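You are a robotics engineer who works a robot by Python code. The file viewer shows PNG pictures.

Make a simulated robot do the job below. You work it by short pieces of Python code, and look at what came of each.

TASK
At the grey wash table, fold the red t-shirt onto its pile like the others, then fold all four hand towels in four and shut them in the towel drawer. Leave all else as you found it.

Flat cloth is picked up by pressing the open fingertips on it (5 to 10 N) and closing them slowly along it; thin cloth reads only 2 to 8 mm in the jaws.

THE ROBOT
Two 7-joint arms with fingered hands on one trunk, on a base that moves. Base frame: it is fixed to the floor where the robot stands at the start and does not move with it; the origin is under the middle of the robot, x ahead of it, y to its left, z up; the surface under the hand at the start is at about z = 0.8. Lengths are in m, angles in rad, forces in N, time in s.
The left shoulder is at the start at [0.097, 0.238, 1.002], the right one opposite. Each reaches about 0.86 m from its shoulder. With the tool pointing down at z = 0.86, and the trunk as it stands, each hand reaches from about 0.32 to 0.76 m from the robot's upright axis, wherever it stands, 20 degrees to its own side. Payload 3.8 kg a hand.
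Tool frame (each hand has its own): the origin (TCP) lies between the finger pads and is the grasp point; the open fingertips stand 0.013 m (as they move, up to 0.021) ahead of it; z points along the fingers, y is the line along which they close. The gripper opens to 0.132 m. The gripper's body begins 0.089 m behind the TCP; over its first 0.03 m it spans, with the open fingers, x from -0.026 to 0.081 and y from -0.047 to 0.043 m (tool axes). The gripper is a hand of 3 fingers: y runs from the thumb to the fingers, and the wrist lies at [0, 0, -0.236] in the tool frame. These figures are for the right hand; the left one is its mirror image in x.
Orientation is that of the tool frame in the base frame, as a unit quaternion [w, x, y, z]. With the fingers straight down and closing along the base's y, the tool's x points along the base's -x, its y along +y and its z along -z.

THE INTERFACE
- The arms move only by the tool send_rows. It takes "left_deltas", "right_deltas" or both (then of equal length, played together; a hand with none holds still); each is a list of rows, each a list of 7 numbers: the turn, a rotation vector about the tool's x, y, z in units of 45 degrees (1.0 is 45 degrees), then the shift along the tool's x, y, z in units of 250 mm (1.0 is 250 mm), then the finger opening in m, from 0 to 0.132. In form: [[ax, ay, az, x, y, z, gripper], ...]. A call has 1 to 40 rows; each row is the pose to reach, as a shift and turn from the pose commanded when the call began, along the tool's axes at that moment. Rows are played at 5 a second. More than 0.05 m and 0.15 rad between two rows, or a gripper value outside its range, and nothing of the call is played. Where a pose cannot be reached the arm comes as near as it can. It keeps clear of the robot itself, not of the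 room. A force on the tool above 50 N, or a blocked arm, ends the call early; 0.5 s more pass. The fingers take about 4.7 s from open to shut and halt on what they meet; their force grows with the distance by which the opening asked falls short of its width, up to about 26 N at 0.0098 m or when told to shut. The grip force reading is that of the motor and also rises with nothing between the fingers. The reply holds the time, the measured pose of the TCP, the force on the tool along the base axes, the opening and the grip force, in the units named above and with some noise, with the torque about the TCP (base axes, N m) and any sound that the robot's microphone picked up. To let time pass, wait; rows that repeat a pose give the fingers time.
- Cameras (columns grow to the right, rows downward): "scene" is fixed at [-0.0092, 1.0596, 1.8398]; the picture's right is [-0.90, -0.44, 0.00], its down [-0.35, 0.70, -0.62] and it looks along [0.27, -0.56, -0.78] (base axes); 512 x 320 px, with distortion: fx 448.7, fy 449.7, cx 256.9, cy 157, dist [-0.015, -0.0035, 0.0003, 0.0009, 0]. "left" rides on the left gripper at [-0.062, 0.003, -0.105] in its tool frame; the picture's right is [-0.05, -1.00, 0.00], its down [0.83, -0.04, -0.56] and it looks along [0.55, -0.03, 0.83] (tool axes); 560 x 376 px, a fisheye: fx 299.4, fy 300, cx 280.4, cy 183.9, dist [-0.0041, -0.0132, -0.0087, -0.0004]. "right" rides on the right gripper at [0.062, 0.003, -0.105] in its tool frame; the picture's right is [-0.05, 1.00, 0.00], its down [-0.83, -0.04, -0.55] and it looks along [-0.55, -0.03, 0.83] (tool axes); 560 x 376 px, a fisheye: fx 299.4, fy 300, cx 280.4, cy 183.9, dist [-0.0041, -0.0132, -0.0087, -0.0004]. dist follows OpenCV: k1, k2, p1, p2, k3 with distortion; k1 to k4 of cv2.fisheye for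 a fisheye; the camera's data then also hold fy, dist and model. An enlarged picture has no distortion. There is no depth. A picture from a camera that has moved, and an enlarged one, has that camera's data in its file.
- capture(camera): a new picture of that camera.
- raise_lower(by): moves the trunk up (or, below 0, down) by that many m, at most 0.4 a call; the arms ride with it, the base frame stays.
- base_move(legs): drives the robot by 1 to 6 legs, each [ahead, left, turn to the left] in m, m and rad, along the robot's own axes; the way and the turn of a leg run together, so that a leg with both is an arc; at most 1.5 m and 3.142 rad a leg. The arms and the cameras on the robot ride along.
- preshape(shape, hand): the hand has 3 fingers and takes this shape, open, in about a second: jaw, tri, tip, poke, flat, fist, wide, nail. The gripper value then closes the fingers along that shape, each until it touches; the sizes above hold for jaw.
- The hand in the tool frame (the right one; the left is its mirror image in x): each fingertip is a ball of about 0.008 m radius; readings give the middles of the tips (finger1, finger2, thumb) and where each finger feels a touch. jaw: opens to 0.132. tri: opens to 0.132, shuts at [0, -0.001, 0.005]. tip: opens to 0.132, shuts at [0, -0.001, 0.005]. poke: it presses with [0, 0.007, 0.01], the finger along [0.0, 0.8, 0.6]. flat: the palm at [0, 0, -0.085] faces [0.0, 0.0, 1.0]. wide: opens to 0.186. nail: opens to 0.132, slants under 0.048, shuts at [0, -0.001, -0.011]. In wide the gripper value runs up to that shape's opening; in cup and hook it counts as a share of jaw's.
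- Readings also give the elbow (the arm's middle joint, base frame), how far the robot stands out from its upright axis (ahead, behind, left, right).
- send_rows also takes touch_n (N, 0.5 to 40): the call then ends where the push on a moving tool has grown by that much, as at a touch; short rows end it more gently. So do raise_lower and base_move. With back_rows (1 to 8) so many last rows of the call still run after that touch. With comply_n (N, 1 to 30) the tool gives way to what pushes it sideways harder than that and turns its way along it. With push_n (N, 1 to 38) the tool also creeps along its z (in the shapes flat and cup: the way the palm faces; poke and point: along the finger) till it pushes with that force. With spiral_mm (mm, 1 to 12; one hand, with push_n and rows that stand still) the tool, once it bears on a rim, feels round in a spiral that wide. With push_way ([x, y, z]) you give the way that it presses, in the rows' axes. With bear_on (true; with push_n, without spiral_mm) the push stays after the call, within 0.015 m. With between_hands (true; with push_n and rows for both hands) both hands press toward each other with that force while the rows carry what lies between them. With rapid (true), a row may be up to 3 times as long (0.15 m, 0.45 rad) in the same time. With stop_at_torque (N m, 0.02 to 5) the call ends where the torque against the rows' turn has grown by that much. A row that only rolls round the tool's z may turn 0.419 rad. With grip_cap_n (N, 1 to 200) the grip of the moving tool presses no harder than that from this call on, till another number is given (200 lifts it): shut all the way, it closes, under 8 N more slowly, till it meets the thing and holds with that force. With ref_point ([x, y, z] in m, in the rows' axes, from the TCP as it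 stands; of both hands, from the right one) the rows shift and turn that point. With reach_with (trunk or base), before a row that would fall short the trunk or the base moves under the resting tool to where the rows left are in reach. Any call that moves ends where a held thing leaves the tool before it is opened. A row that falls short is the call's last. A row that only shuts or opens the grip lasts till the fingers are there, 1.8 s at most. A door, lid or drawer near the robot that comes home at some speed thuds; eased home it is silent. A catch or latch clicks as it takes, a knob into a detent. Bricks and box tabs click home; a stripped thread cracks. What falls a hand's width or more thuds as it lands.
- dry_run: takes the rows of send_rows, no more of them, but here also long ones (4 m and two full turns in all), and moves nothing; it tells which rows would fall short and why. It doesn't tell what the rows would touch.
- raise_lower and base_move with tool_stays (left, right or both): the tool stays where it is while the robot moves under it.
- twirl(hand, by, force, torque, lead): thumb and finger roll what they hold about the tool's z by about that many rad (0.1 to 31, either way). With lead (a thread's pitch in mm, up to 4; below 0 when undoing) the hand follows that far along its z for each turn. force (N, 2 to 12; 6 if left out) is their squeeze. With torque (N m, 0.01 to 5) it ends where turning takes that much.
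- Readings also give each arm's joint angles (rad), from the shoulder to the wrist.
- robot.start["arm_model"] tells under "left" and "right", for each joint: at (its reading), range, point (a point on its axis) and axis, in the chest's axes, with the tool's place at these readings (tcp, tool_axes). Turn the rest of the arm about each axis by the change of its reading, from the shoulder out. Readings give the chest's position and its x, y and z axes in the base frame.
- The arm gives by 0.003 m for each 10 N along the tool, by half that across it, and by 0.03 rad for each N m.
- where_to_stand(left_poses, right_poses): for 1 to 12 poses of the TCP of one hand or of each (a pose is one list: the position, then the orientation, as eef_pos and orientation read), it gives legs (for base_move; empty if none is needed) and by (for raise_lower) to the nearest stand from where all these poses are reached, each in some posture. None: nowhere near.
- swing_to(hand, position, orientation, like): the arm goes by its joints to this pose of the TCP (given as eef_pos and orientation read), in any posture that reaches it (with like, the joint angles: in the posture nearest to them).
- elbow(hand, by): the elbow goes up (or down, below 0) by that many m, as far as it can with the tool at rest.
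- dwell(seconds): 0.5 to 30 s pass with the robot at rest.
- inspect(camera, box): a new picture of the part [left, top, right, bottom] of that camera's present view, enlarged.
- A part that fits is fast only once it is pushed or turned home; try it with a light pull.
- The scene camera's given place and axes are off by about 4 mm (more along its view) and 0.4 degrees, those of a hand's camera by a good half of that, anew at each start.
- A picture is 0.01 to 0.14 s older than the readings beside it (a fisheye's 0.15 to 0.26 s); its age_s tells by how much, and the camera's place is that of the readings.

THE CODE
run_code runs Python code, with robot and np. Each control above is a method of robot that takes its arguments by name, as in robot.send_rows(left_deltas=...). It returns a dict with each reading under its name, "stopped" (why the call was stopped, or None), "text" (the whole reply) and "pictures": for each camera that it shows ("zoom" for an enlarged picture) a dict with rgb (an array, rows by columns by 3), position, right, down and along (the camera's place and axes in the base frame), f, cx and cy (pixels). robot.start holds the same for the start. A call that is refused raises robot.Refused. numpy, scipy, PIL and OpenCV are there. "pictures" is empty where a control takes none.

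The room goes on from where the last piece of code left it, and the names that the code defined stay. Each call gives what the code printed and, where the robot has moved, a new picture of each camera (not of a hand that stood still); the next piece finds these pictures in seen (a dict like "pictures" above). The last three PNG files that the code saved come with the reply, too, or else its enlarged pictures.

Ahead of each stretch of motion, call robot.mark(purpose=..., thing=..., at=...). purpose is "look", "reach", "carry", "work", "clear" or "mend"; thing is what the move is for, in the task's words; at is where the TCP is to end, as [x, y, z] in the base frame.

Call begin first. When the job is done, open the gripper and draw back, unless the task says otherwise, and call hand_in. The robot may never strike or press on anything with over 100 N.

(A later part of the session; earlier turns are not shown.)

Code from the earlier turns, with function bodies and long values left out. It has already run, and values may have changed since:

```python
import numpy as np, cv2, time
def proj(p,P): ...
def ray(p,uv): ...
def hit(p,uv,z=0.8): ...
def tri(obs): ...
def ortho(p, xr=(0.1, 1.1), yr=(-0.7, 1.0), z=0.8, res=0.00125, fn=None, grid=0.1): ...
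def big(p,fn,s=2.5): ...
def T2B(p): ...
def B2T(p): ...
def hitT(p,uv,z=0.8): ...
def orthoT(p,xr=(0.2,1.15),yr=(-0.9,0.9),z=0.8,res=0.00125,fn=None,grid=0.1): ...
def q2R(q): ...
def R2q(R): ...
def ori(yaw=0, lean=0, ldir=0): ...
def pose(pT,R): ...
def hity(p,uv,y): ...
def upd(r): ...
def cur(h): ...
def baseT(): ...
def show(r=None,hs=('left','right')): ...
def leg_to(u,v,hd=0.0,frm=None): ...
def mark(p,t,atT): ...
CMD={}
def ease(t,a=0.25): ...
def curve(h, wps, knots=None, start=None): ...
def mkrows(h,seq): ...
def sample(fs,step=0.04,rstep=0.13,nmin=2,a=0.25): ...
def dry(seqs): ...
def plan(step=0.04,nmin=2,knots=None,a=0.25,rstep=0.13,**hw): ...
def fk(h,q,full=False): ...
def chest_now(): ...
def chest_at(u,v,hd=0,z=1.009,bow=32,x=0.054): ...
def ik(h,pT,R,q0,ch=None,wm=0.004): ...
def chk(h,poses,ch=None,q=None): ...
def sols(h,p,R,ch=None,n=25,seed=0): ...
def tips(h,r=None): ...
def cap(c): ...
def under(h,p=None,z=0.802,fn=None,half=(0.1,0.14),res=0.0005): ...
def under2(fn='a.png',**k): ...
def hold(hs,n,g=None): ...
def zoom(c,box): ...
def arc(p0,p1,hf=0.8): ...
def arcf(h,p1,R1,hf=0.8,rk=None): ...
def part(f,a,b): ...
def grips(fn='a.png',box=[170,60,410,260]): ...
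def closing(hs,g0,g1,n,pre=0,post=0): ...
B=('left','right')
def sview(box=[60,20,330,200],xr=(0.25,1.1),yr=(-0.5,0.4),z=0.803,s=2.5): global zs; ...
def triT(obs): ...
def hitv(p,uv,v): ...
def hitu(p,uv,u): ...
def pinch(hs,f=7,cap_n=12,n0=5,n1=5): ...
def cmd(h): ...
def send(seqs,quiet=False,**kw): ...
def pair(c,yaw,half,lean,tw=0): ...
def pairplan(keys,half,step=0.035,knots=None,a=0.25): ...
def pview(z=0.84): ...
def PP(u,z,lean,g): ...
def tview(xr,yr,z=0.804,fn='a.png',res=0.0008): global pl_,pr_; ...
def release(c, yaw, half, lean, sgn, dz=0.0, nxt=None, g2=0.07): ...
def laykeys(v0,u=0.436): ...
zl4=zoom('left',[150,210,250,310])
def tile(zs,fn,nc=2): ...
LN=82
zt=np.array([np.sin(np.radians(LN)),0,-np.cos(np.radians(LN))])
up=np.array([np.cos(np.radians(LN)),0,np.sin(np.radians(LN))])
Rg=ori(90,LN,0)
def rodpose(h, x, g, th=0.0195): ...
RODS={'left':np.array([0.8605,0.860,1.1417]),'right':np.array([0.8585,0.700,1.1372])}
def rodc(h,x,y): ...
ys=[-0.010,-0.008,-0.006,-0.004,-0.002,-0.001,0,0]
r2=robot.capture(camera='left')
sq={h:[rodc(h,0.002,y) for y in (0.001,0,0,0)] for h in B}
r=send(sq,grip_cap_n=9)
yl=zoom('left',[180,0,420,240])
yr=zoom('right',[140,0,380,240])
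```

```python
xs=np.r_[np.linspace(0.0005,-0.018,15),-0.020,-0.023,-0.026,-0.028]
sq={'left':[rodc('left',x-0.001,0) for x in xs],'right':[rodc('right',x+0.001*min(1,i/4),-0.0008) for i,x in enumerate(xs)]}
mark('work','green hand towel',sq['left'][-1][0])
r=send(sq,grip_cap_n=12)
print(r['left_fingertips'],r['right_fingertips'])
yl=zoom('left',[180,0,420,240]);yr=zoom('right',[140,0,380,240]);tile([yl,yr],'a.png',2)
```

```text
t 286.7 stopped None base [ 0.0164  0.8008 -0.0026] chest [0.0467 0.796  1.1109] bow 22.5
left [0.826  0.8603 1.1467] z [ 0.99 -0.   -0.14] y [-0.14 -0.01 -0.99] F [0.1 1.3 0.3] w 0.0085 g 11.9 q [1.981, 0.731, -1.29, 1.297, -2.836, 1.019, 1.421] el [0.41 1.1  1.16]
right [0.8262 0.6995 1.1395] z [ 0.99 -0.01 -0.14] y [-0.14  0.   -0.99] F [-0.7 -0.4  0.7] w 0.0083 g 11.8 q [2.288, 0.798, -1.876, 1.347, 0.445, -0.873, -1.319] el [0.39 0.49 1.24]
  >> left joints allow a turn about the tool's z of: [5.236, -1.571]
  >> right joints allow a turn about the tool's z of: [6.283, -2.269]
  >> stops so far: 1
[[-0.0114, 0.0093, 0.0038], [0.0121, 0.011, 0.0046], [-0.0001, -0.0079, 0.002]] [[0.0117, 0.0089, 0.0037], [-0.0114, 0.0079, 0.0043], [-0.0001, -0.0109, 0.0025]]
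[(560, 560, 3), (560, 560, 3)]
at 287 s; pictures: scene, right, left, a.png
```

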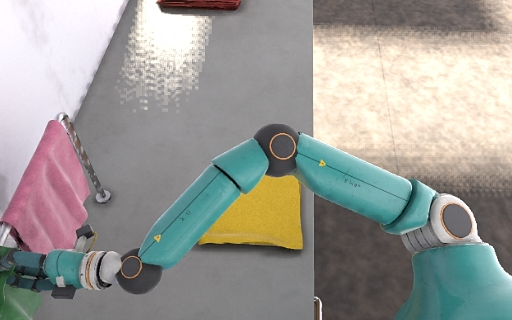

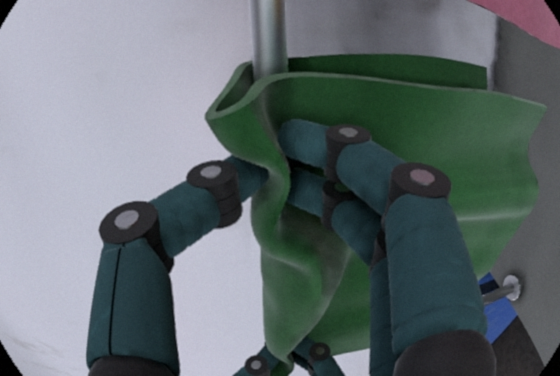

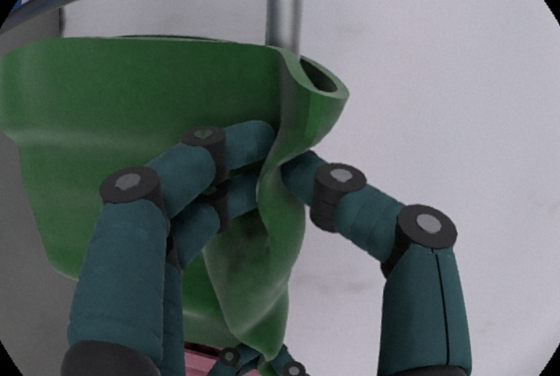

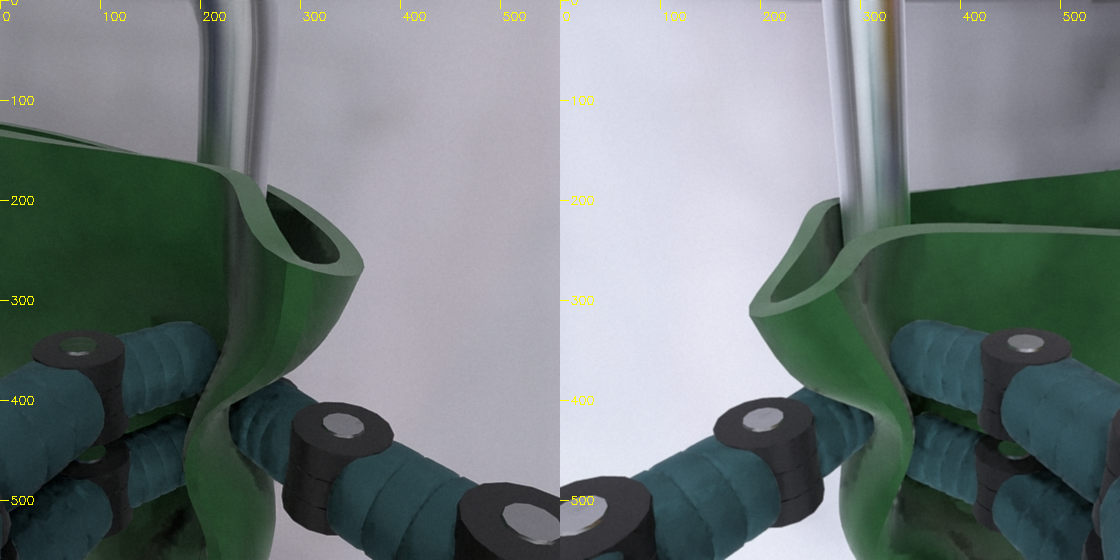

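```python
c0=(cmd('left')[0]+cmd('right')[0])/2
sq=pairplan([(c0,90,LN),([0.775,0.78,1.215],90,64),([0.68,0.775,1.25],90,42),([0.55,0.745,1.19],62,14),([0.438,0.685,1.085],0,0)],0.081,step=0.03,a=0.15)
print(len(sq['left']),dry(sq))
mark('carry','green hand towel',sq['left'][-1][0])
```

```text
30 every row is in reach
at 287 s; pictures: scene
```

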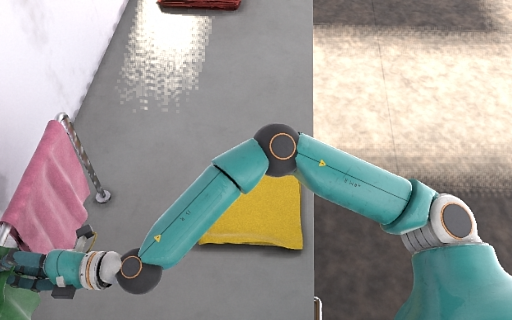

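```python
r=send(sq)
grips()
```

```text
t 293.7 stopped None base [ 0.0164  0.8008 -0.0026] chest [0.0466 0.796  1.1111] bow 22.5
left [0.5176 0.6851 1.0874] z [-0. -0. -1.] y [ 0.  1. -0.] F [ 0.2  0.7 -0.3] w 0.0072 g 11.9 q [2.353, 0.325, -1.251, 0.932, -1.288, 1.808, -0.398] el [0.38 0.94 1.25]
right [0.3563 0.6864 1.0855] z [ 0. -0. -1.] y [ 0.01  1.   -0.  ] F [-0.4  0.1  0.6] w 0.0068 g 12.2 q [2.609, 1.208, -1.564, 2.143, 2.248, -1.504, -0.145] el [0.29 0.4  1.32]
  >> left joints allow a turn about the tool's z of: [2.618, -3.491]
  >> right joints allow a turn about the tool's z of: [3.316, -3.142]
  >> stops so far: 1
at 294 s; pictures: scene, right, left, a.png
```

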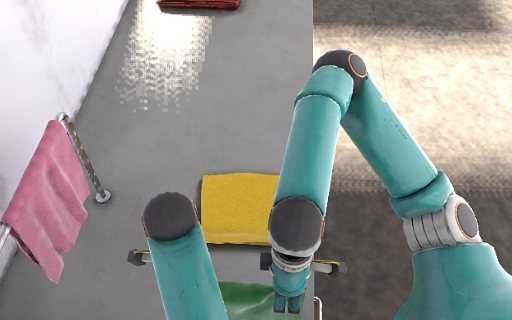

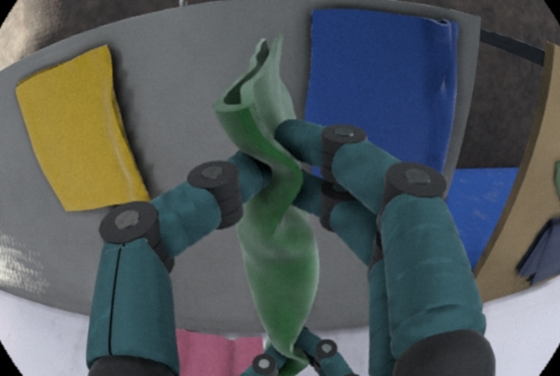

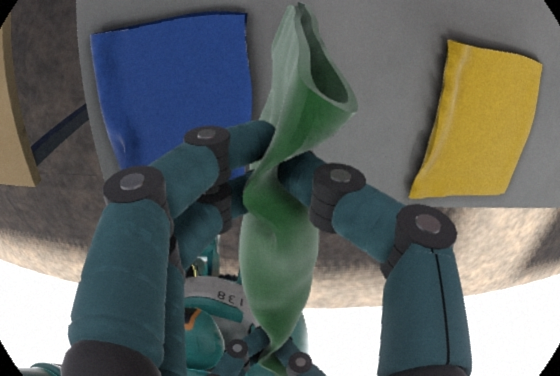

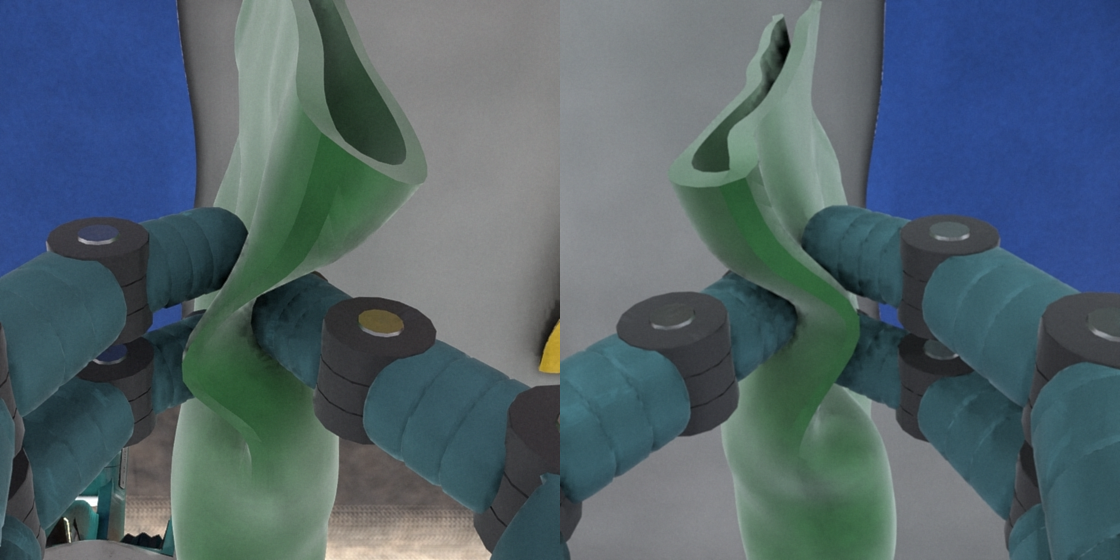

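```python
mark('carry','green hand towel',[0.52,0.45,1.087])
r=upd(robot.base_move(legs=[leg_to(0.018,0.562,0)]));CMD.clear();show()
zs=zoom('scene',[170,170,350,320]);tile([zs],'s.png',1)
a=zoom('left',[230,0,370,130]);b=zoom('right',[200,10,340,140]);tile([a,b],'a.png')
```

```text
t 296.6 stopped None base [0.0191 0.5594 0.0014] chest [0.0482 0.558  1.1111] bow 22.5
left [0.5196 0.4492 1.0874] z [-0. -0. -1.] y [-0.  1. -0.] F [-0.1  0.4 -0.1] w 0.0072 g 12.1 q [2.354, 0.325, -1.251, 0.932, -1.288, 1.808, -0.396] el [0.38 0.7  1.24]
right [0.3584 0.4496 1.0857] z [ 0. -0. -1.] y [ 0.  1. -0.] F [-0.2  0.4  0.5] w 0.0068 g 11.9 q [2.609, 1.21, -1.564, 2.143, 2.248, -1.504, -0.145] el [0.29 0.16 1.32]
  >> stops so far: 1
[(320, 512, 3)]
[(560, 560, 3), (560, 560, 3)]
at 297 s; pictures: scene, right, left, s.png, a.png
```

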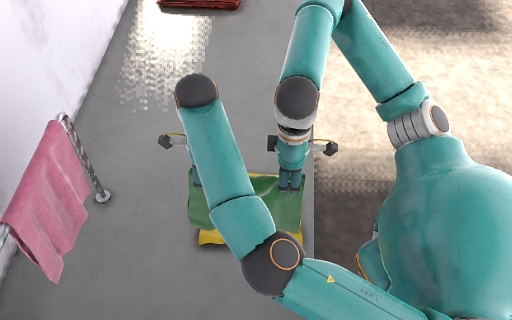

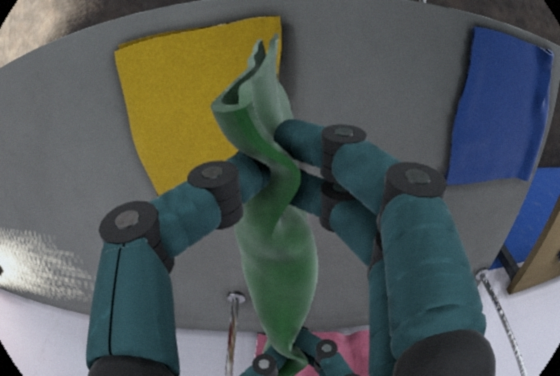

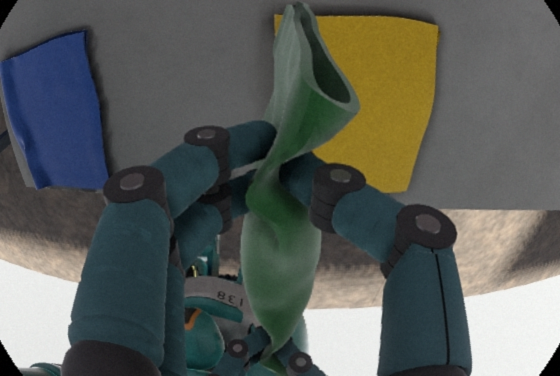

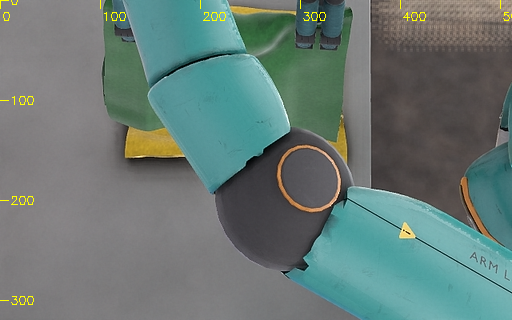

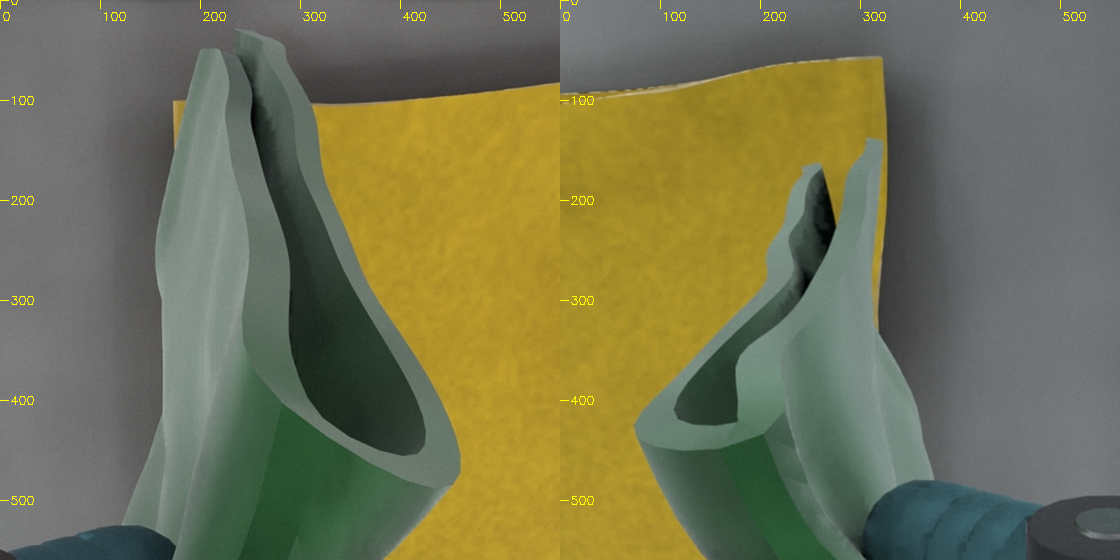

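```python
zs=zoom('scene',[175,165,310,250]);tile([zs],'s.png',1);big(zs,'s2.png',2.4)
print(zs['rgb'].shape)
```

```text
[(320, 512, 3)]
(320, 512, 3)
at 298 s; pictures: s.png, s2.png
```

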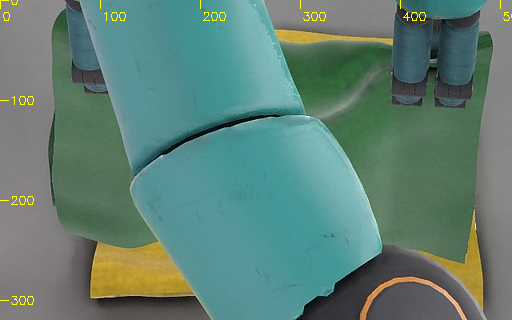

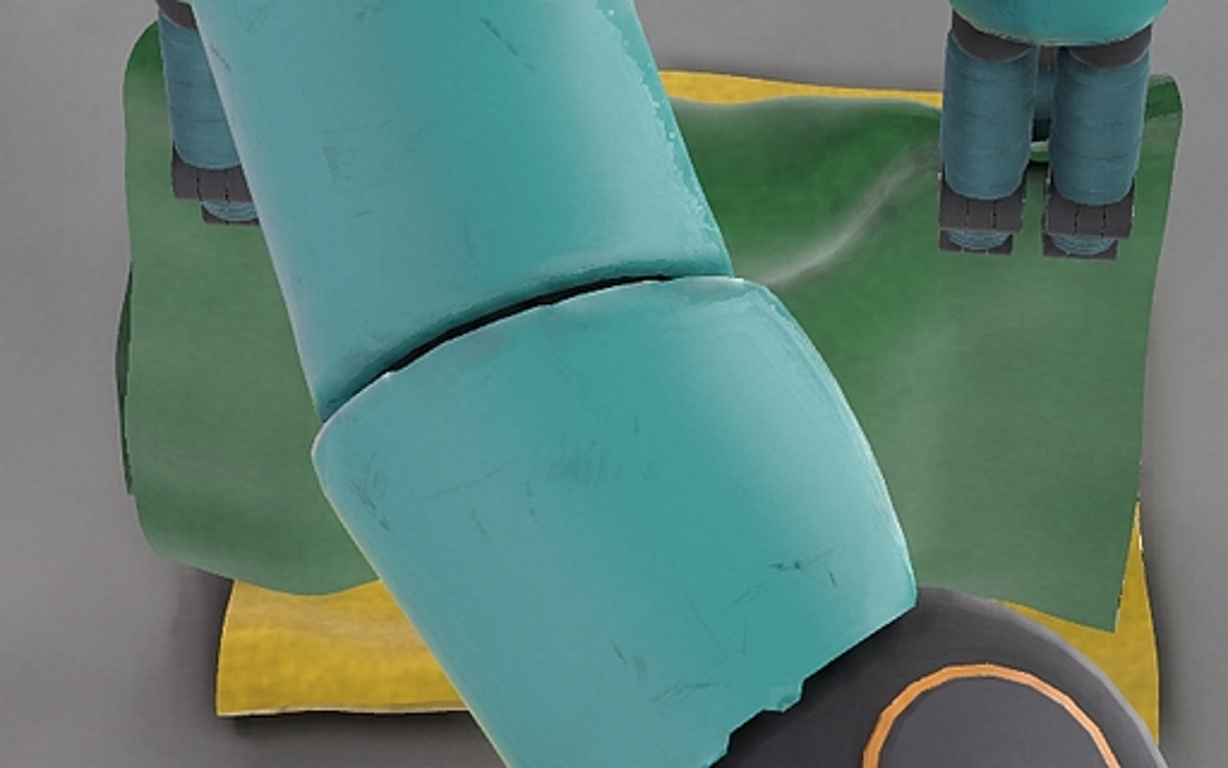

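```python
k=2.4
print('near hem front',triT([(zs,(1116/k,631/k)),(b,(315,140))]))
print('far hem front',triT([(zs,(155/k,553/k)),(a,(208,49))]),'far hem back',triT([(zs,(129/k,493/k)),(a,(240,31))]))
print('top far',triT([(zs,(150/k,28/k)),(a,(452,485))]),'top near',triT([(zs,(1172/k,77/k)),(b,(80,440))]))
print('yellow fold',hitT(zs,(218/k,714/k),0.808),hitT(a,(174,102),0.808),hitT(b,(322,57),0.808))
pl=cap('left');pr=cap('right');print('blue edge',hitT(pl,(85,31),0.808),hitT(pl,(108,188),0.808),hitT(pr,(475,28),0.808),hitT(pr,(447,183),0.808))
```

```text
near hem front (array([0.3265, 0.4497, 0.8667]), array([0.0006, 0.0006]))
far hem front (array([0.5876, 0.45  , 0.8744]), array([0.0004, 0.0004])) far hem back (array([0.5923, 0.4431, 0.8942]), array([0.0007, 0.0007]))
top far (array([0.5592, 0.4357, 1.1044]), array([0.0079, 0.0079])) top near (array([0.3309, 0.4274, 1.0886]), array([0.0008, 0.0008]))
yellow fold [[0.5748 0.4626 0.808 ]] [[0.5744 0.4594 0.808 ]] [[0.3083 0.4527 0.808 ]]
blue edge [[0.5727 0.7286 0.808 ]] [[0.3031 0.7397 0.808 ]] [[0.3043 0.7288 0.808 ]] [[0.568 0.727 0.808]]
at 298 s; pictures: none, as the robot has not moved
```

```python
u=0.432
keys=[([0.439,0.449,1.086],0,0),([u,0.468,1.03],0,1),([u,0.487,1.0],0,4),([u,0.542,0.95],0,12),([u,0.682,0.829],0,26)]
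sq=pairplan(keys,0.087,step=0.03,a=0.18)
print(len(sq['left']),dry(sq))
mark('work','green hand towel',sq['left'][-1][0])
r=send(sq)
grips()
tview((0.25,0.70),(0.38,0.80),z=0.808,fn='b.png')
```

```text
15 every row is in reach
t 302.1 stopped None base [0.0191 0.5596 0.0014] chest [0.0486 0.5589 1.1108] bow 22.6
left [0.5192 0.6835 0.8295] z [ 0.   -0.44 -0.9 ] y [ 0.    0.9  -0.44] F [-0.1  0.4 -0.2] w 0.0066 g 12.3 q [1.513, 1.166, -1.189, 1.799, -1.396, 1.072, -0.686] el [0.33 1.02 1.08]
right [0.3452 0.683  0.8291] z [-0.   -0.44 -0.9 ] y [-0.    0.9  -0.44] F [-0.2 -0.   1. ] w 0.0068 g 12.3 q [2.335, -0.068, -1.813, 1.288, 2.056, -1.501, 0.091] el [0.35 0.52 1.18]
  >> left joints allow a turn about the tool's z of: [2.269, -3.665]
  >> right joints allow a turn about the tool's z of: [3.316, -3.142]
  >> stops so far: 1
at 303 s; pictures: scene, right, left, a.png, b.png
```

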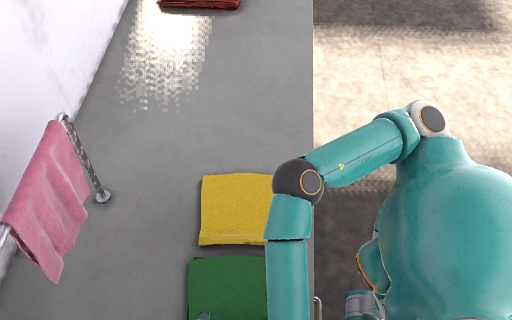

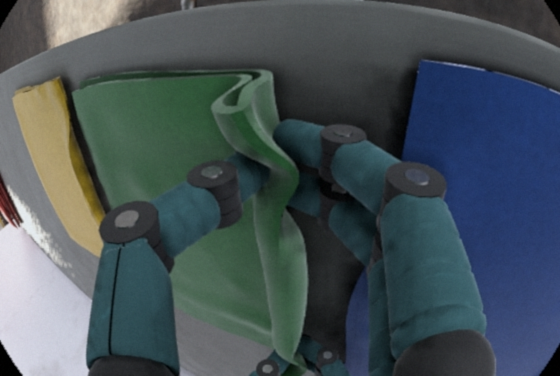

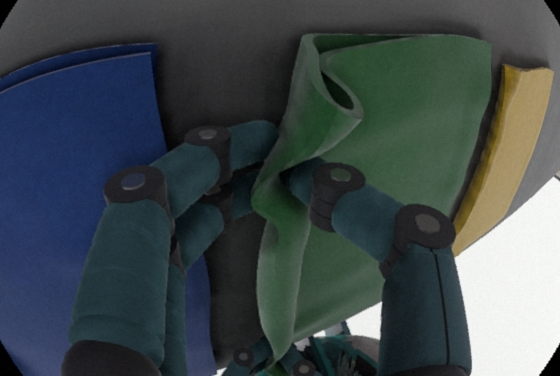

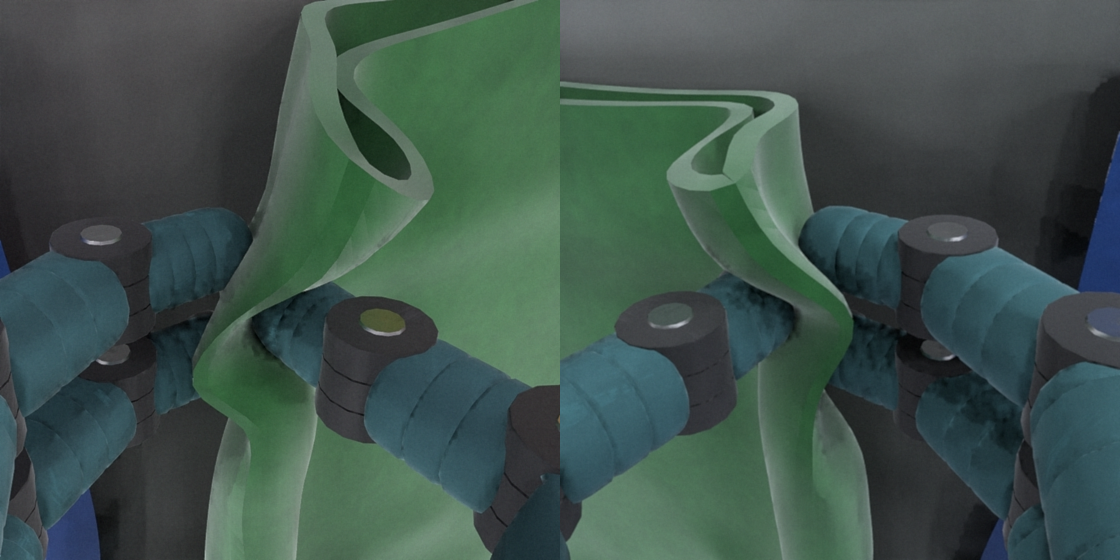

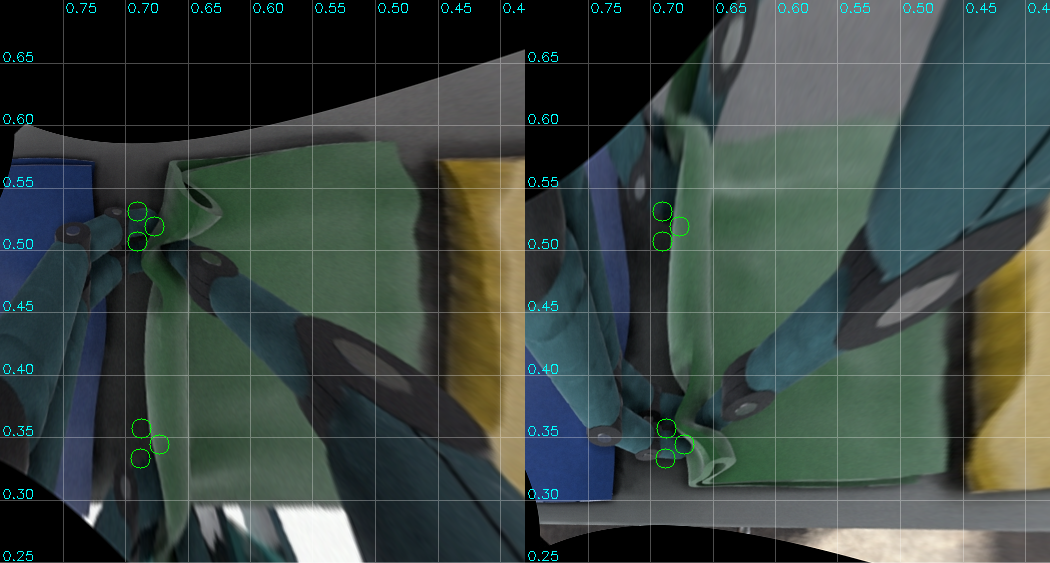

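```python
def keyplan(K,half,knots=None,nmin=10,a=0.1,step=0.04,rstep=0.14):
    W={h:[pair(k[0],k[1],half,k[2])[i][:2]+(k[3],) for k in K] for i,h in enumerate(B)}
    return plan(knots=knots,nmin=nmin,a=a,step=step,rstep=rstep,**W)
ve=0.682
K=[([u,ve+0.005,0.833],0,18,0.03),([u,ve+0.03,0.834],0,4,0.032),([u,ve+0.06,0.835],0,0,0.035),([u+0.005,ve+0.068,0.885],2,2,0.045),([0.47,0.68,0.97],22,10,0.045)]
sq=keyplan(K,0.087,knots=[0.24,0.40,0.53,0.68,1],nmin=19)
print(len(sq['left']),dry(sq))
mark('clear','green hand towel',sq['left'][-1][0])
r=send(sq)
tview((0.25,0.70),(0.38,0.80),z=0.808,fn='b.png')
```

```text
19 every row is in reach
t 306.8 stopped None base [0.0191 0.5597 0.0014] chest [0.0483 0.559  1.1113] bow 22.5
left [0.5516 0.713  0.9704] z [ 0.06 -0.16 -0.99] y [-0.37  0.91 -0.17] F [-0.1  0.5 -0.1] w 0.0441 g 0.1 q [1.892, 1.148, -1.208, 1.709, -1.374, 1.494, -0.188] el [0.35 0.98 1.17]
right [0.3892 0.6482 0.9704] z [ 0.06 -0.16 -0.99] y [-0.37  0.92 -0.17] F [-0.3 -0.3  0.3] w 0.0443 g 0.0 q [2.459, 0.414, -1.597, 1.665, 2.005, -1.442, -0.279] el [0.37 0.39 1.27]
  >> left joints allow a turn about the tool's z of: [2.793, -3.142]
  >> right joints allow a turn about the tool's z of: [3.665, -2.793]
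  >> stops so far: 1
at 307 s; pictures: scene, right, left, b.png
```

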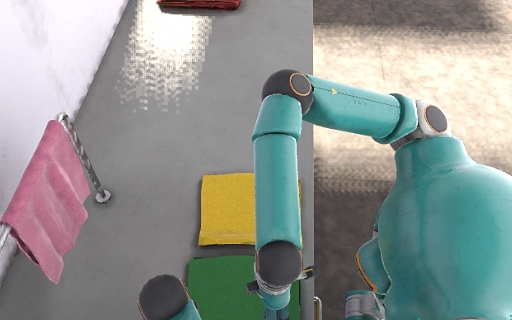

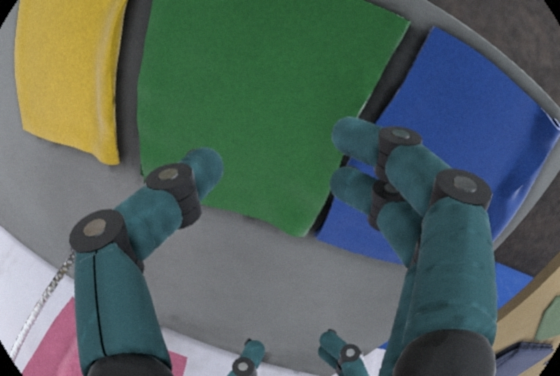

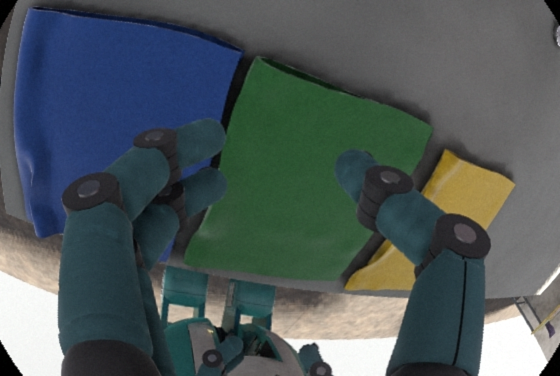

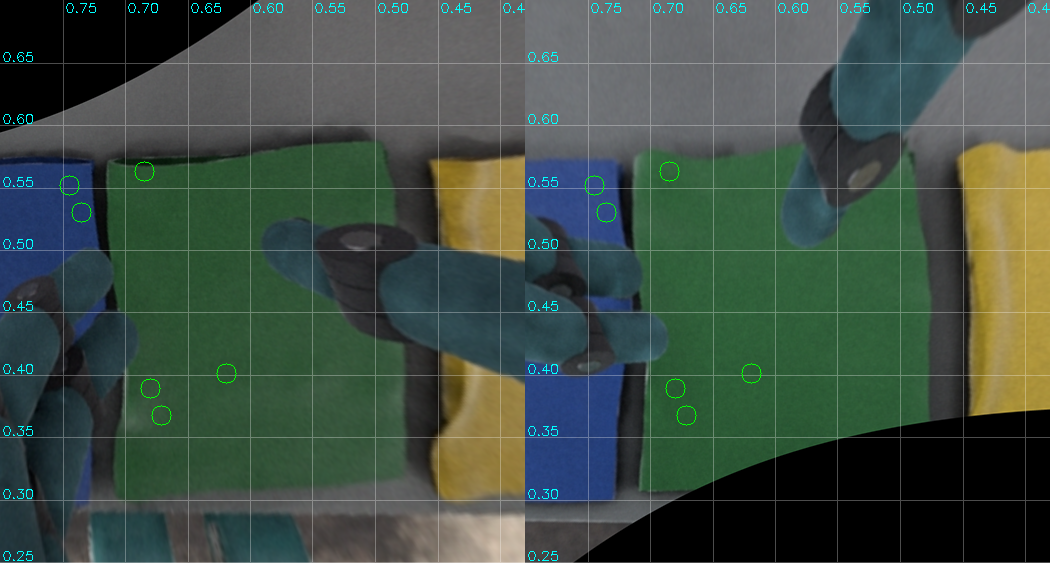

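```python
sq=pairplan([([0.47,0.68,0.97],22,10),([0.57,0.575,1.05],68,32),([0.765,0.498,1.16],90,68)],0.082,step=0.04,a=0.2)
print(len(sq['left']),dry(sq))
mark('reach','pink hand towel',sq['left'][-1][0])
r=send(sq)
yl=zoom('left',[220,0,420,200]);yr=zoom('right',[140,0,340,200]);hr=zoom('right',[350,0,520,170]);hl=zoom('left',[40,0,210,170]);tile([yl,yr,hl,hr],'a.png',2)
```

```text
21 every row is in reach
t 311.5 stopped None base [0.0191 0.5597 0.0014] chest [0.0484 0.559  1.1113] bow 22.5
left [0.7658 0.5799 1.1603] z [ 0.93 -0.   -0.37] y [-0.37 -0.   -0.93] F [-0.5  0.9  0.4] w 0.0442 g 0.2 q [2.157, 0.712, -1.326, 1.384, -2.438, 1.23, 1.314] el [0.4  0.84 1.21]
right [0.7648 0.4166 1.1596] z [ 0.93 -0.   -0.38] y [-0.38  0.   -0.93] F [-0.6 -0.9  1.1] w 0.0443 g 0.1 q [2.36, 1.045, -1.738, 1.588, 0.857, -0.955, -1.703] el [0.35 0.19 1.27]
  >> left joints allow a turn about the tool's z of: [4.887, -2.094]
  >> right joints allow a turn about the tool's z of: [6.283, -1.745]
  >> stops so far: 1
[(560, 560, 3), (560, 560, 3), (560, 560, 3), (560, 560, 3)]
at 311 s; pictures: scene, right, left, a.png
```

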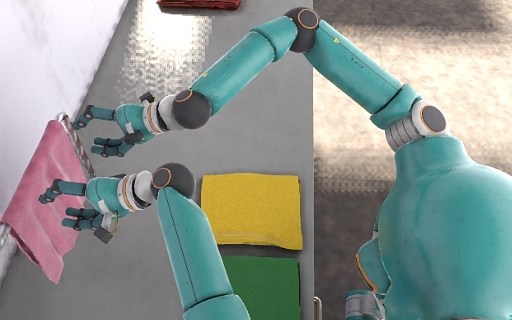

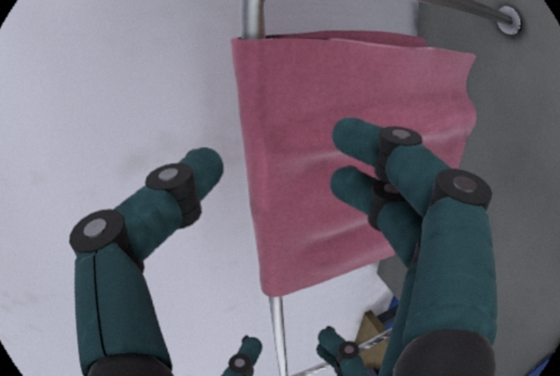

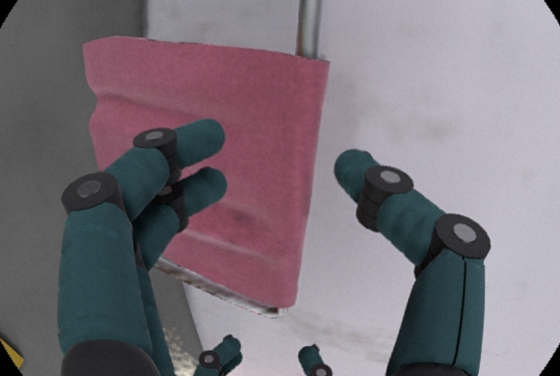

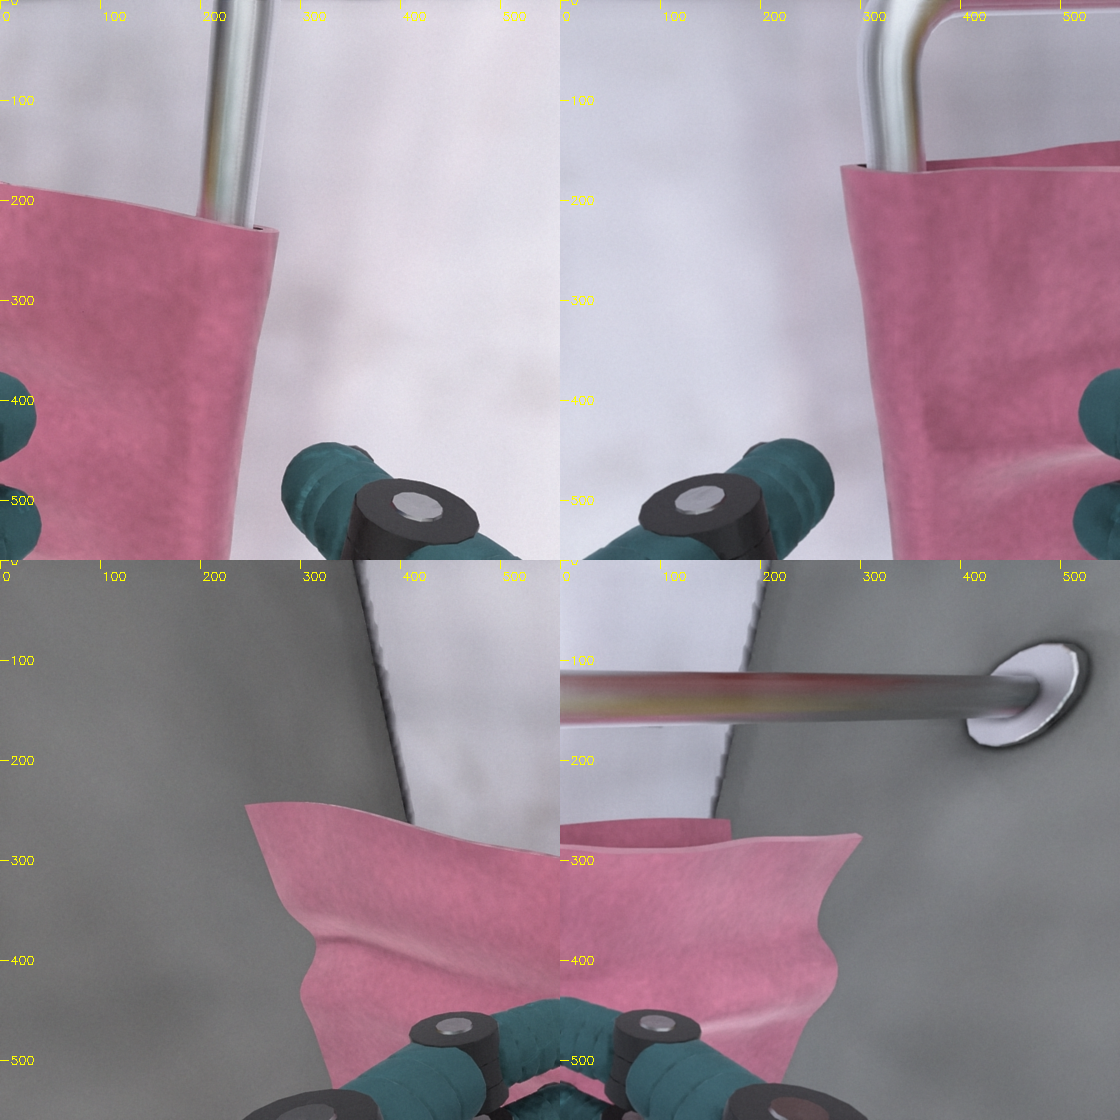

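```python
for u_ in (0.856,0.860,0.864):
    a=hitu(yl,(199,205),u_)[0];b=hitu(yl,(255,215),u_)[0]
    print(u_,'L',a.round(4),b.round(4),'d',np.linalg.norm(b-a).round(4),'mid',((a+b)/2)[2].round(4),'top',hitu(yl,(278,232),u_)[0].round(4))
    a=hitu(yr,(366,158),u_)[0];b=hitu(yr,(306,160),u_)[0]
    print(u_,'R',a.round(4),b.round(4),'d',np.linalg.norm(b-a).round(4),'mid',((a+b)/2)[2].round(4),'top',hitu(yr,(282,166),u_)[0].round(4))
print('foot',hitT(hr,(465,134),0.806), 'post',hitu(hr,(0,139),0.86))
for u_ in (0.84,0.85,0.86): print('front hem R',hitu(hr,(301,277),u_),'L',hitu(hl,(246,245),u_))
for u_ in (0.865,0.875,0.885): print('back hem R',hitu(hr,(170,259),u_))
print('front hem L tri',triT([(hl,(246,245)),(zoom('scene',[0,200,110,320]),(169,221))]),triT([(hl,(246,245)),(zl4,(204,228))]))
```

```text
0.856 L [0.856  0.6128 1.1339] [0.856  0.6121 1.1497] d 0.0158 mid 1.1418 top [0.856  0.6087 1.1565]
0.856 R [0.856  0.3711 1.1317] [0.856  0.3701 1.148 ] d 0.0163 mid 1.1399 top [0.856  0.3709 1.1545]
0.86 L [0.86   0.6122 1.1326] [0.86   0.6114 1.1487] d 0.0161 mid 1.1407 top [0.86   0.608  1.1556]
0.86 R [0.86   0.3714 1.1304] [0.86   0.3705 1.147 ] d 0.0167 mid 1.1387 top [0.86   0.3713 1.1536]
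0.864 L [0.864  0.6116 1.1313] [0.864  0.6108 1.1477] d 0.0165 mid 1.1395 top [0.864  0.6073 1.1548]
0.864 R [0.864  0.3718 1.129 ] [0.864  0.3708 1.146 ] d 0.017 mid 1.1375 top [0.864  0.3716 1.1527]
foot [[0.8558 0.3354 0.806 ]] post [[0.86   0.3334 1.0727]]
front hem R [[0.84   0.3878 0.9174]] L [[0.84   0.6204 0.9182]]
front hem R [[0.85   0.3897 0.9012]] L [[0.85   0.6191 0.9019]]
front hem R [[0.86   0.3917 0.8851]] L [[0.86   0.6179 0.8857]]
back hem R [[0.865  0.3771 0.9742]]
back hem R [[0.875  0.3783 0.9629]]
back hem R [[0.885  0.3794 0.9517]]
front hem L tri (array([0.8666, 0.6173, 0.8733]), array([0.0009, 0.0009])) (array([0.84  , 0.6198, 0.9152]), array([0.0016, 0.0016]))
at 311 s; pictures: 440_zoom.png
```

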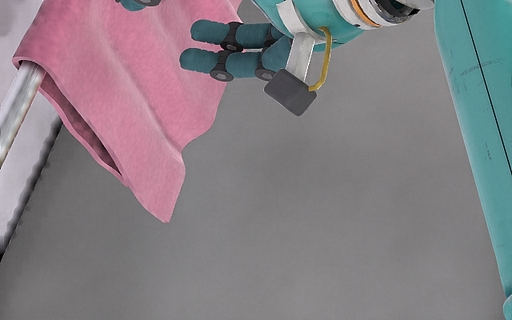

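```python
RODS={'left':np.array([0.857,0.571,1.1395]),'right':np.array([0.857,0.411,1.136])}
sq=plan(step=0.016,nmin=11,a=0.2,knots=[0.5,0.72,1],**{h:[rodpose(h,-0.024,0.038,0.0165),rodpose(h,-0.010,0.038,0.0162),rodpose(h,0.002,0.038,0.0172)] for h in B})
print(len(sq['left']),dry(sq))
mark('reach','pink hand towel',sq['left'][-1][0])
r=send(sq)
ys=[-0.009,-0.007,-0.005,-0.003,-0.002,-0.001,0,0,0,0]
sq={h:[rodc(h,0.002,y) for y in ys] for h in B}
mark('work','pink hand towel',sq['left'][-1][0])
r=send(sq,grip_cap_n=9)
print(r['left_fingertips'],r['right_fingertips'])
yl=zoom('left',[180,0,420,240]);yr=zoom('right',[140,0,380,240]);tile([yl,yr],'a.png',2)
```

```text
13 every row is in reach
t 314.6 stopped None base [0.0191 0.5597 0.0014] chest [0.0474 0.5592 1.1119] bow 22.4
left [0.8517 0.5718 1.1307] z [ 0.99  0.   -0.14] y [-0.14  0.01 -0.99] F [-1.   1.   2.6] w 0.0401 g 2.2 q [2.089, 0.531, -1.497, 1.014, -2.775, 0.915, 1.531] el [0.41 0.79 1.17]
right [0.8517 0.4119 1.1268] z [ 0.99  0.   -0.14] y [-0.14 -0.   -0.99] F [-1.  -0.4  3.5] w 0.0372 g 0.1 q [2.15, 0.883, -1.745, 1.285, 0.365, -0.77, -1.419] el [0.39 0.22 1.21]
  >> left joints allow a turn about the tool's z of: [5.236, -1.571]
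  >> right joints allow a turn about the tool's z of: [6.283, -2.269]
  >> stops so far: 1
t 317.1 stopped None base [0.0191 0.5597 0.0014] chest [0.0481 0.559  1.1117] bow 22.4
left [0.8542 0.5719 1.1398] z [ 0.99  0.   -0.14] y [-0.14  0.01 -0.99] F [-2.7  1.4 -1.4] w 0.0224 g 8.5 q [2.103, 0.529, -1.489, 0.995, -2.752, 0.906, 1.503] el [0.41 0.79 1.18]
right [0.8537 0.4117 1.1358] z [ 0.99  0.   -0.14] y [-0.14 -0.   -0.99] F [-3.5 -1.7 -4.5] w 0.0106 g 3.6 q [2.168, 0.881, -1.745, 1.272, 0.396, -0.761, -1.445] el [0.39 0.23 1.22]
  >> left_mean force: [-3.2, 0.29, -0.63]
  >> right_mean force: [-2.55, -2.26, -3.29]
  >> left joints allow a turn about the tool's z of: [5.061, -1.571]
  >> right joints allow a turn about the tool's z of: [6.283, -2.269]
  >> stops so far: 1
[[-0.0129, 0.0174, 0.0055], [0.0123, 0.0187, 0.0042], [-0.0003, -0.0171, 0.0029]] [[0.0125, 0.0172, 0.0065], [-0.0122, 0.0157, 0.0071], [0.0001, -0.0192, 0.0052]]
[(560, 560, 3), (560, 560, 3)]
at 317 s; pictures: scene, right, left, a.png
```

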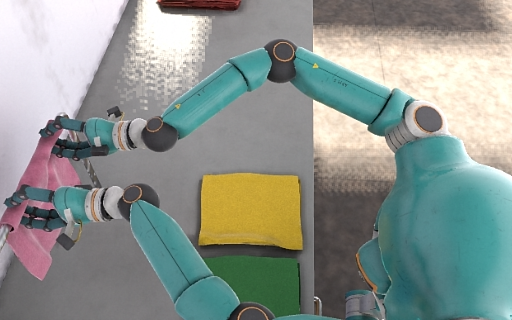

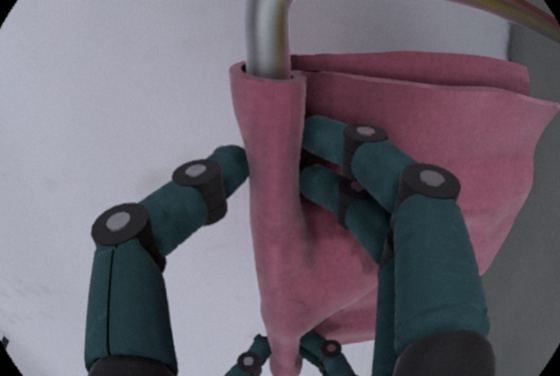

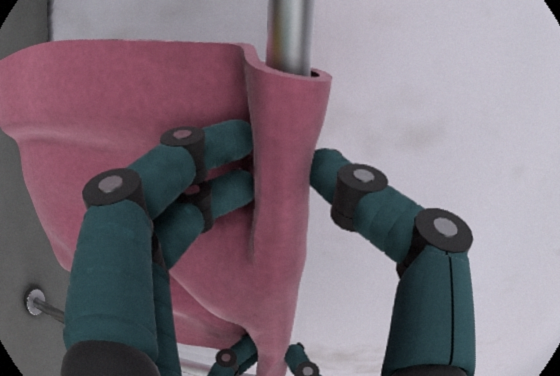

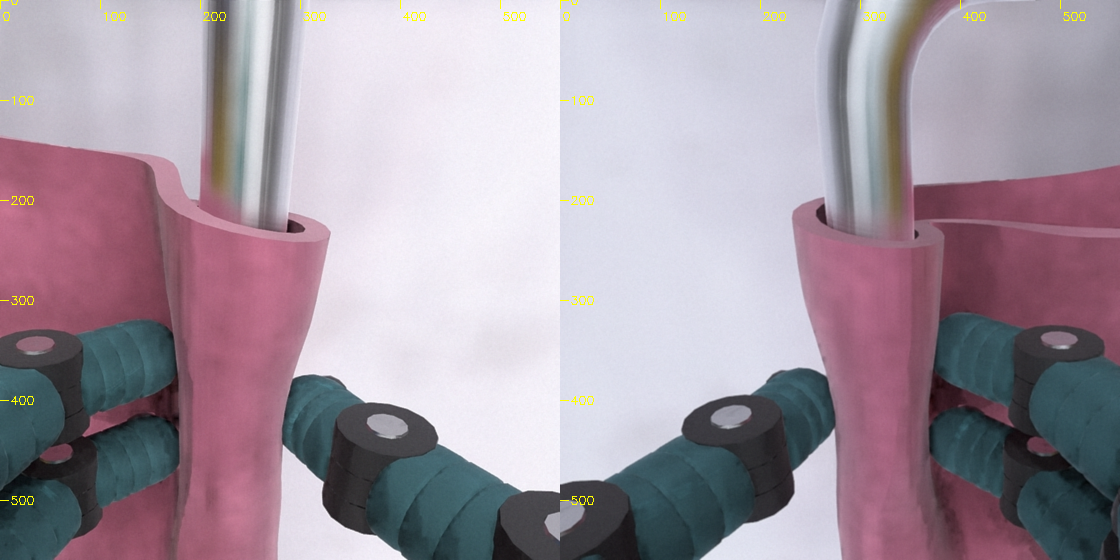

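```python
xs=np.r_[0.0018,np.linspace(0.0008,-0.018,15),-0.020,-0.023,-0.026,-0.028]
sq={'left':[rodc('left',x,0) for x in xs],'right':[rodc('right',x,-0.0008) for i,x in enumerate(xs)]}
mark('work','pink hand towel',sq['left'][-1][0])
r=send(sq,grip_cap_n=12)
print(r['left_fingertips'],r['right_fingertips'])
yl=zoom('left',[180,0,420,240]);yr=zoom('right',[140,0,380,240]);tile([yl,yr],'a.png',2)
```

```text
t 321.9 stopped None base [0.0191 0.5597 0.0014] chest [0.0481 0.559  1.1117] bow 22.4
left [0.8249 0.5714 1.1447] z [ 0.99  0.   -0.14] y [-0.14  0.01 -0.99] F [-0.2  1.1  0.4] w 0.0099 g 11.8 q [2.108, 0.602, -1.477, 1.189, -2.768, 1.023, 1.538] el [0.41 0.81 1.19]
right [0.8242 0.4114 1.1392] z [ 0.99  0.   -0.14] y [-0.14 -0.   -0.99] F [-0.7 -0.8  0.8] w 0.0095 g 12.4 q [2.185, 0.956, -1.737, 1.44, 0.375, -0.853, -1.421] el [0.38 0.21 1.22]
  >> left joints allow a turn about the tool's z of: [5.236, -1.571]
  >> right joints allow a turn about the tool's z of: [6.283, -2.269]
  >> stops so far: 1
[[-0.0125, 0.0102, 0.0032], [0.0121, 0.0103, 0.0038], [0.0003, -0.0104, 0.0028]] [[0.0123, 0.0096, 0.0049], [-0.012, 0.0075, 0.0054], [-0.0002, -0.0109, 0.0014]]
[(560, 560, 3), (560, 560, 3)]
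at 322 s; pictures: scene, right, left, a.png
```

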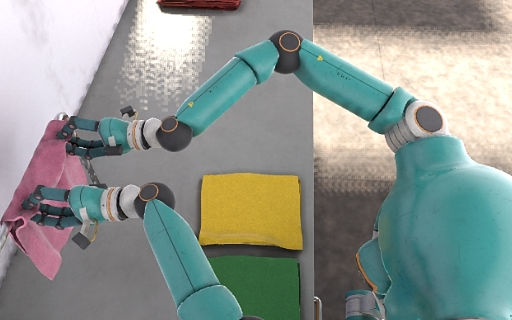

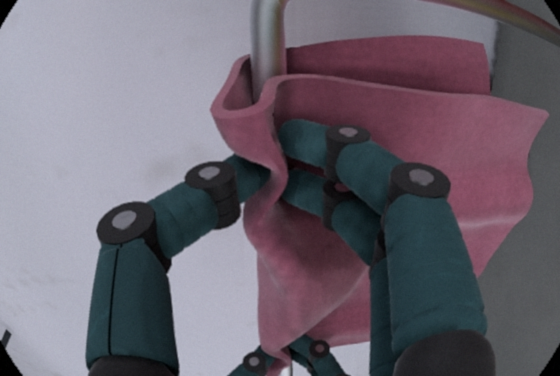

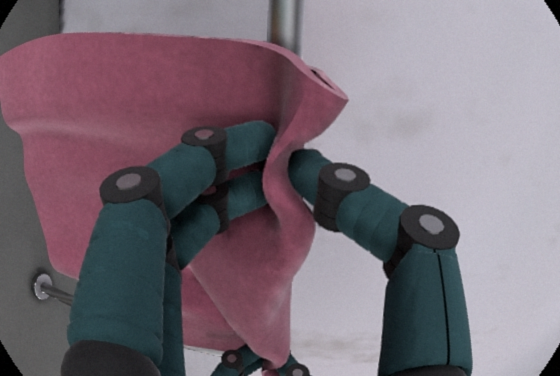

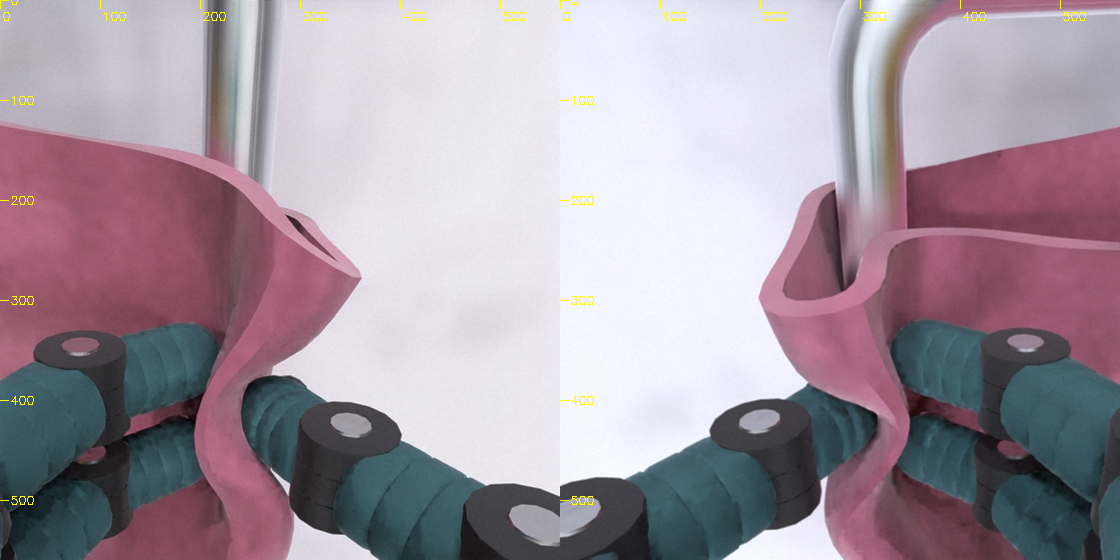

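```python
c0=(cmd('left')[0]+cmd('right')[0])/2
sq=pairplan([(c0,90,LN),([0.775,0.493,1.215],90,64),([0.68,0.492,1.25],90,42),([0.55,0.48,1.19],62,14),([0.44,0.445,1.085],0,0)],0.081,step=0.03,a=0.15)
d=dry(sq);print(len(sq['left']),d)
assert 'every row' in d
mark('carry','pink hand towel',sq['left'][-1][0])
r=send(sq)
grips()
```

```text
30 every row is in reach
t 329.1 stopped None base [0.0191 0.5597 0.0014] chest [0.0483 0.5589 1.1112] bow 22.5
left [0.521  0.4459 1.085 ] z [ 0. -0. -1.] y [ 0.  1. -0.] F [-0.1  0.5 -0.2] w 0.0073 g 12.6 q [2.351, 0.305, -1.244, 0.911, -1.304, 1.81, -0.41] el [0.38 0.7  1.24]
right [0.359  0.4458 1.0854] z [-0.  0. -1.] y [0. 1. 0.] F [ 0.2 -0.3  0.6] w 0.0056 g 12.1 q [2.618, 1.225, -1.581, 2.145, 2.253, -1.503, -0.164] el [0.29 0.15 1.32]
  >> left joints allow a turn about the tool's z of: [2.618, -3.491]
  >> right joints allow a turn about the tool's z of: [3.316, -3.142]
  >> stops so far: 1
at 329 s; pictures: scene, right, left, a.png
```

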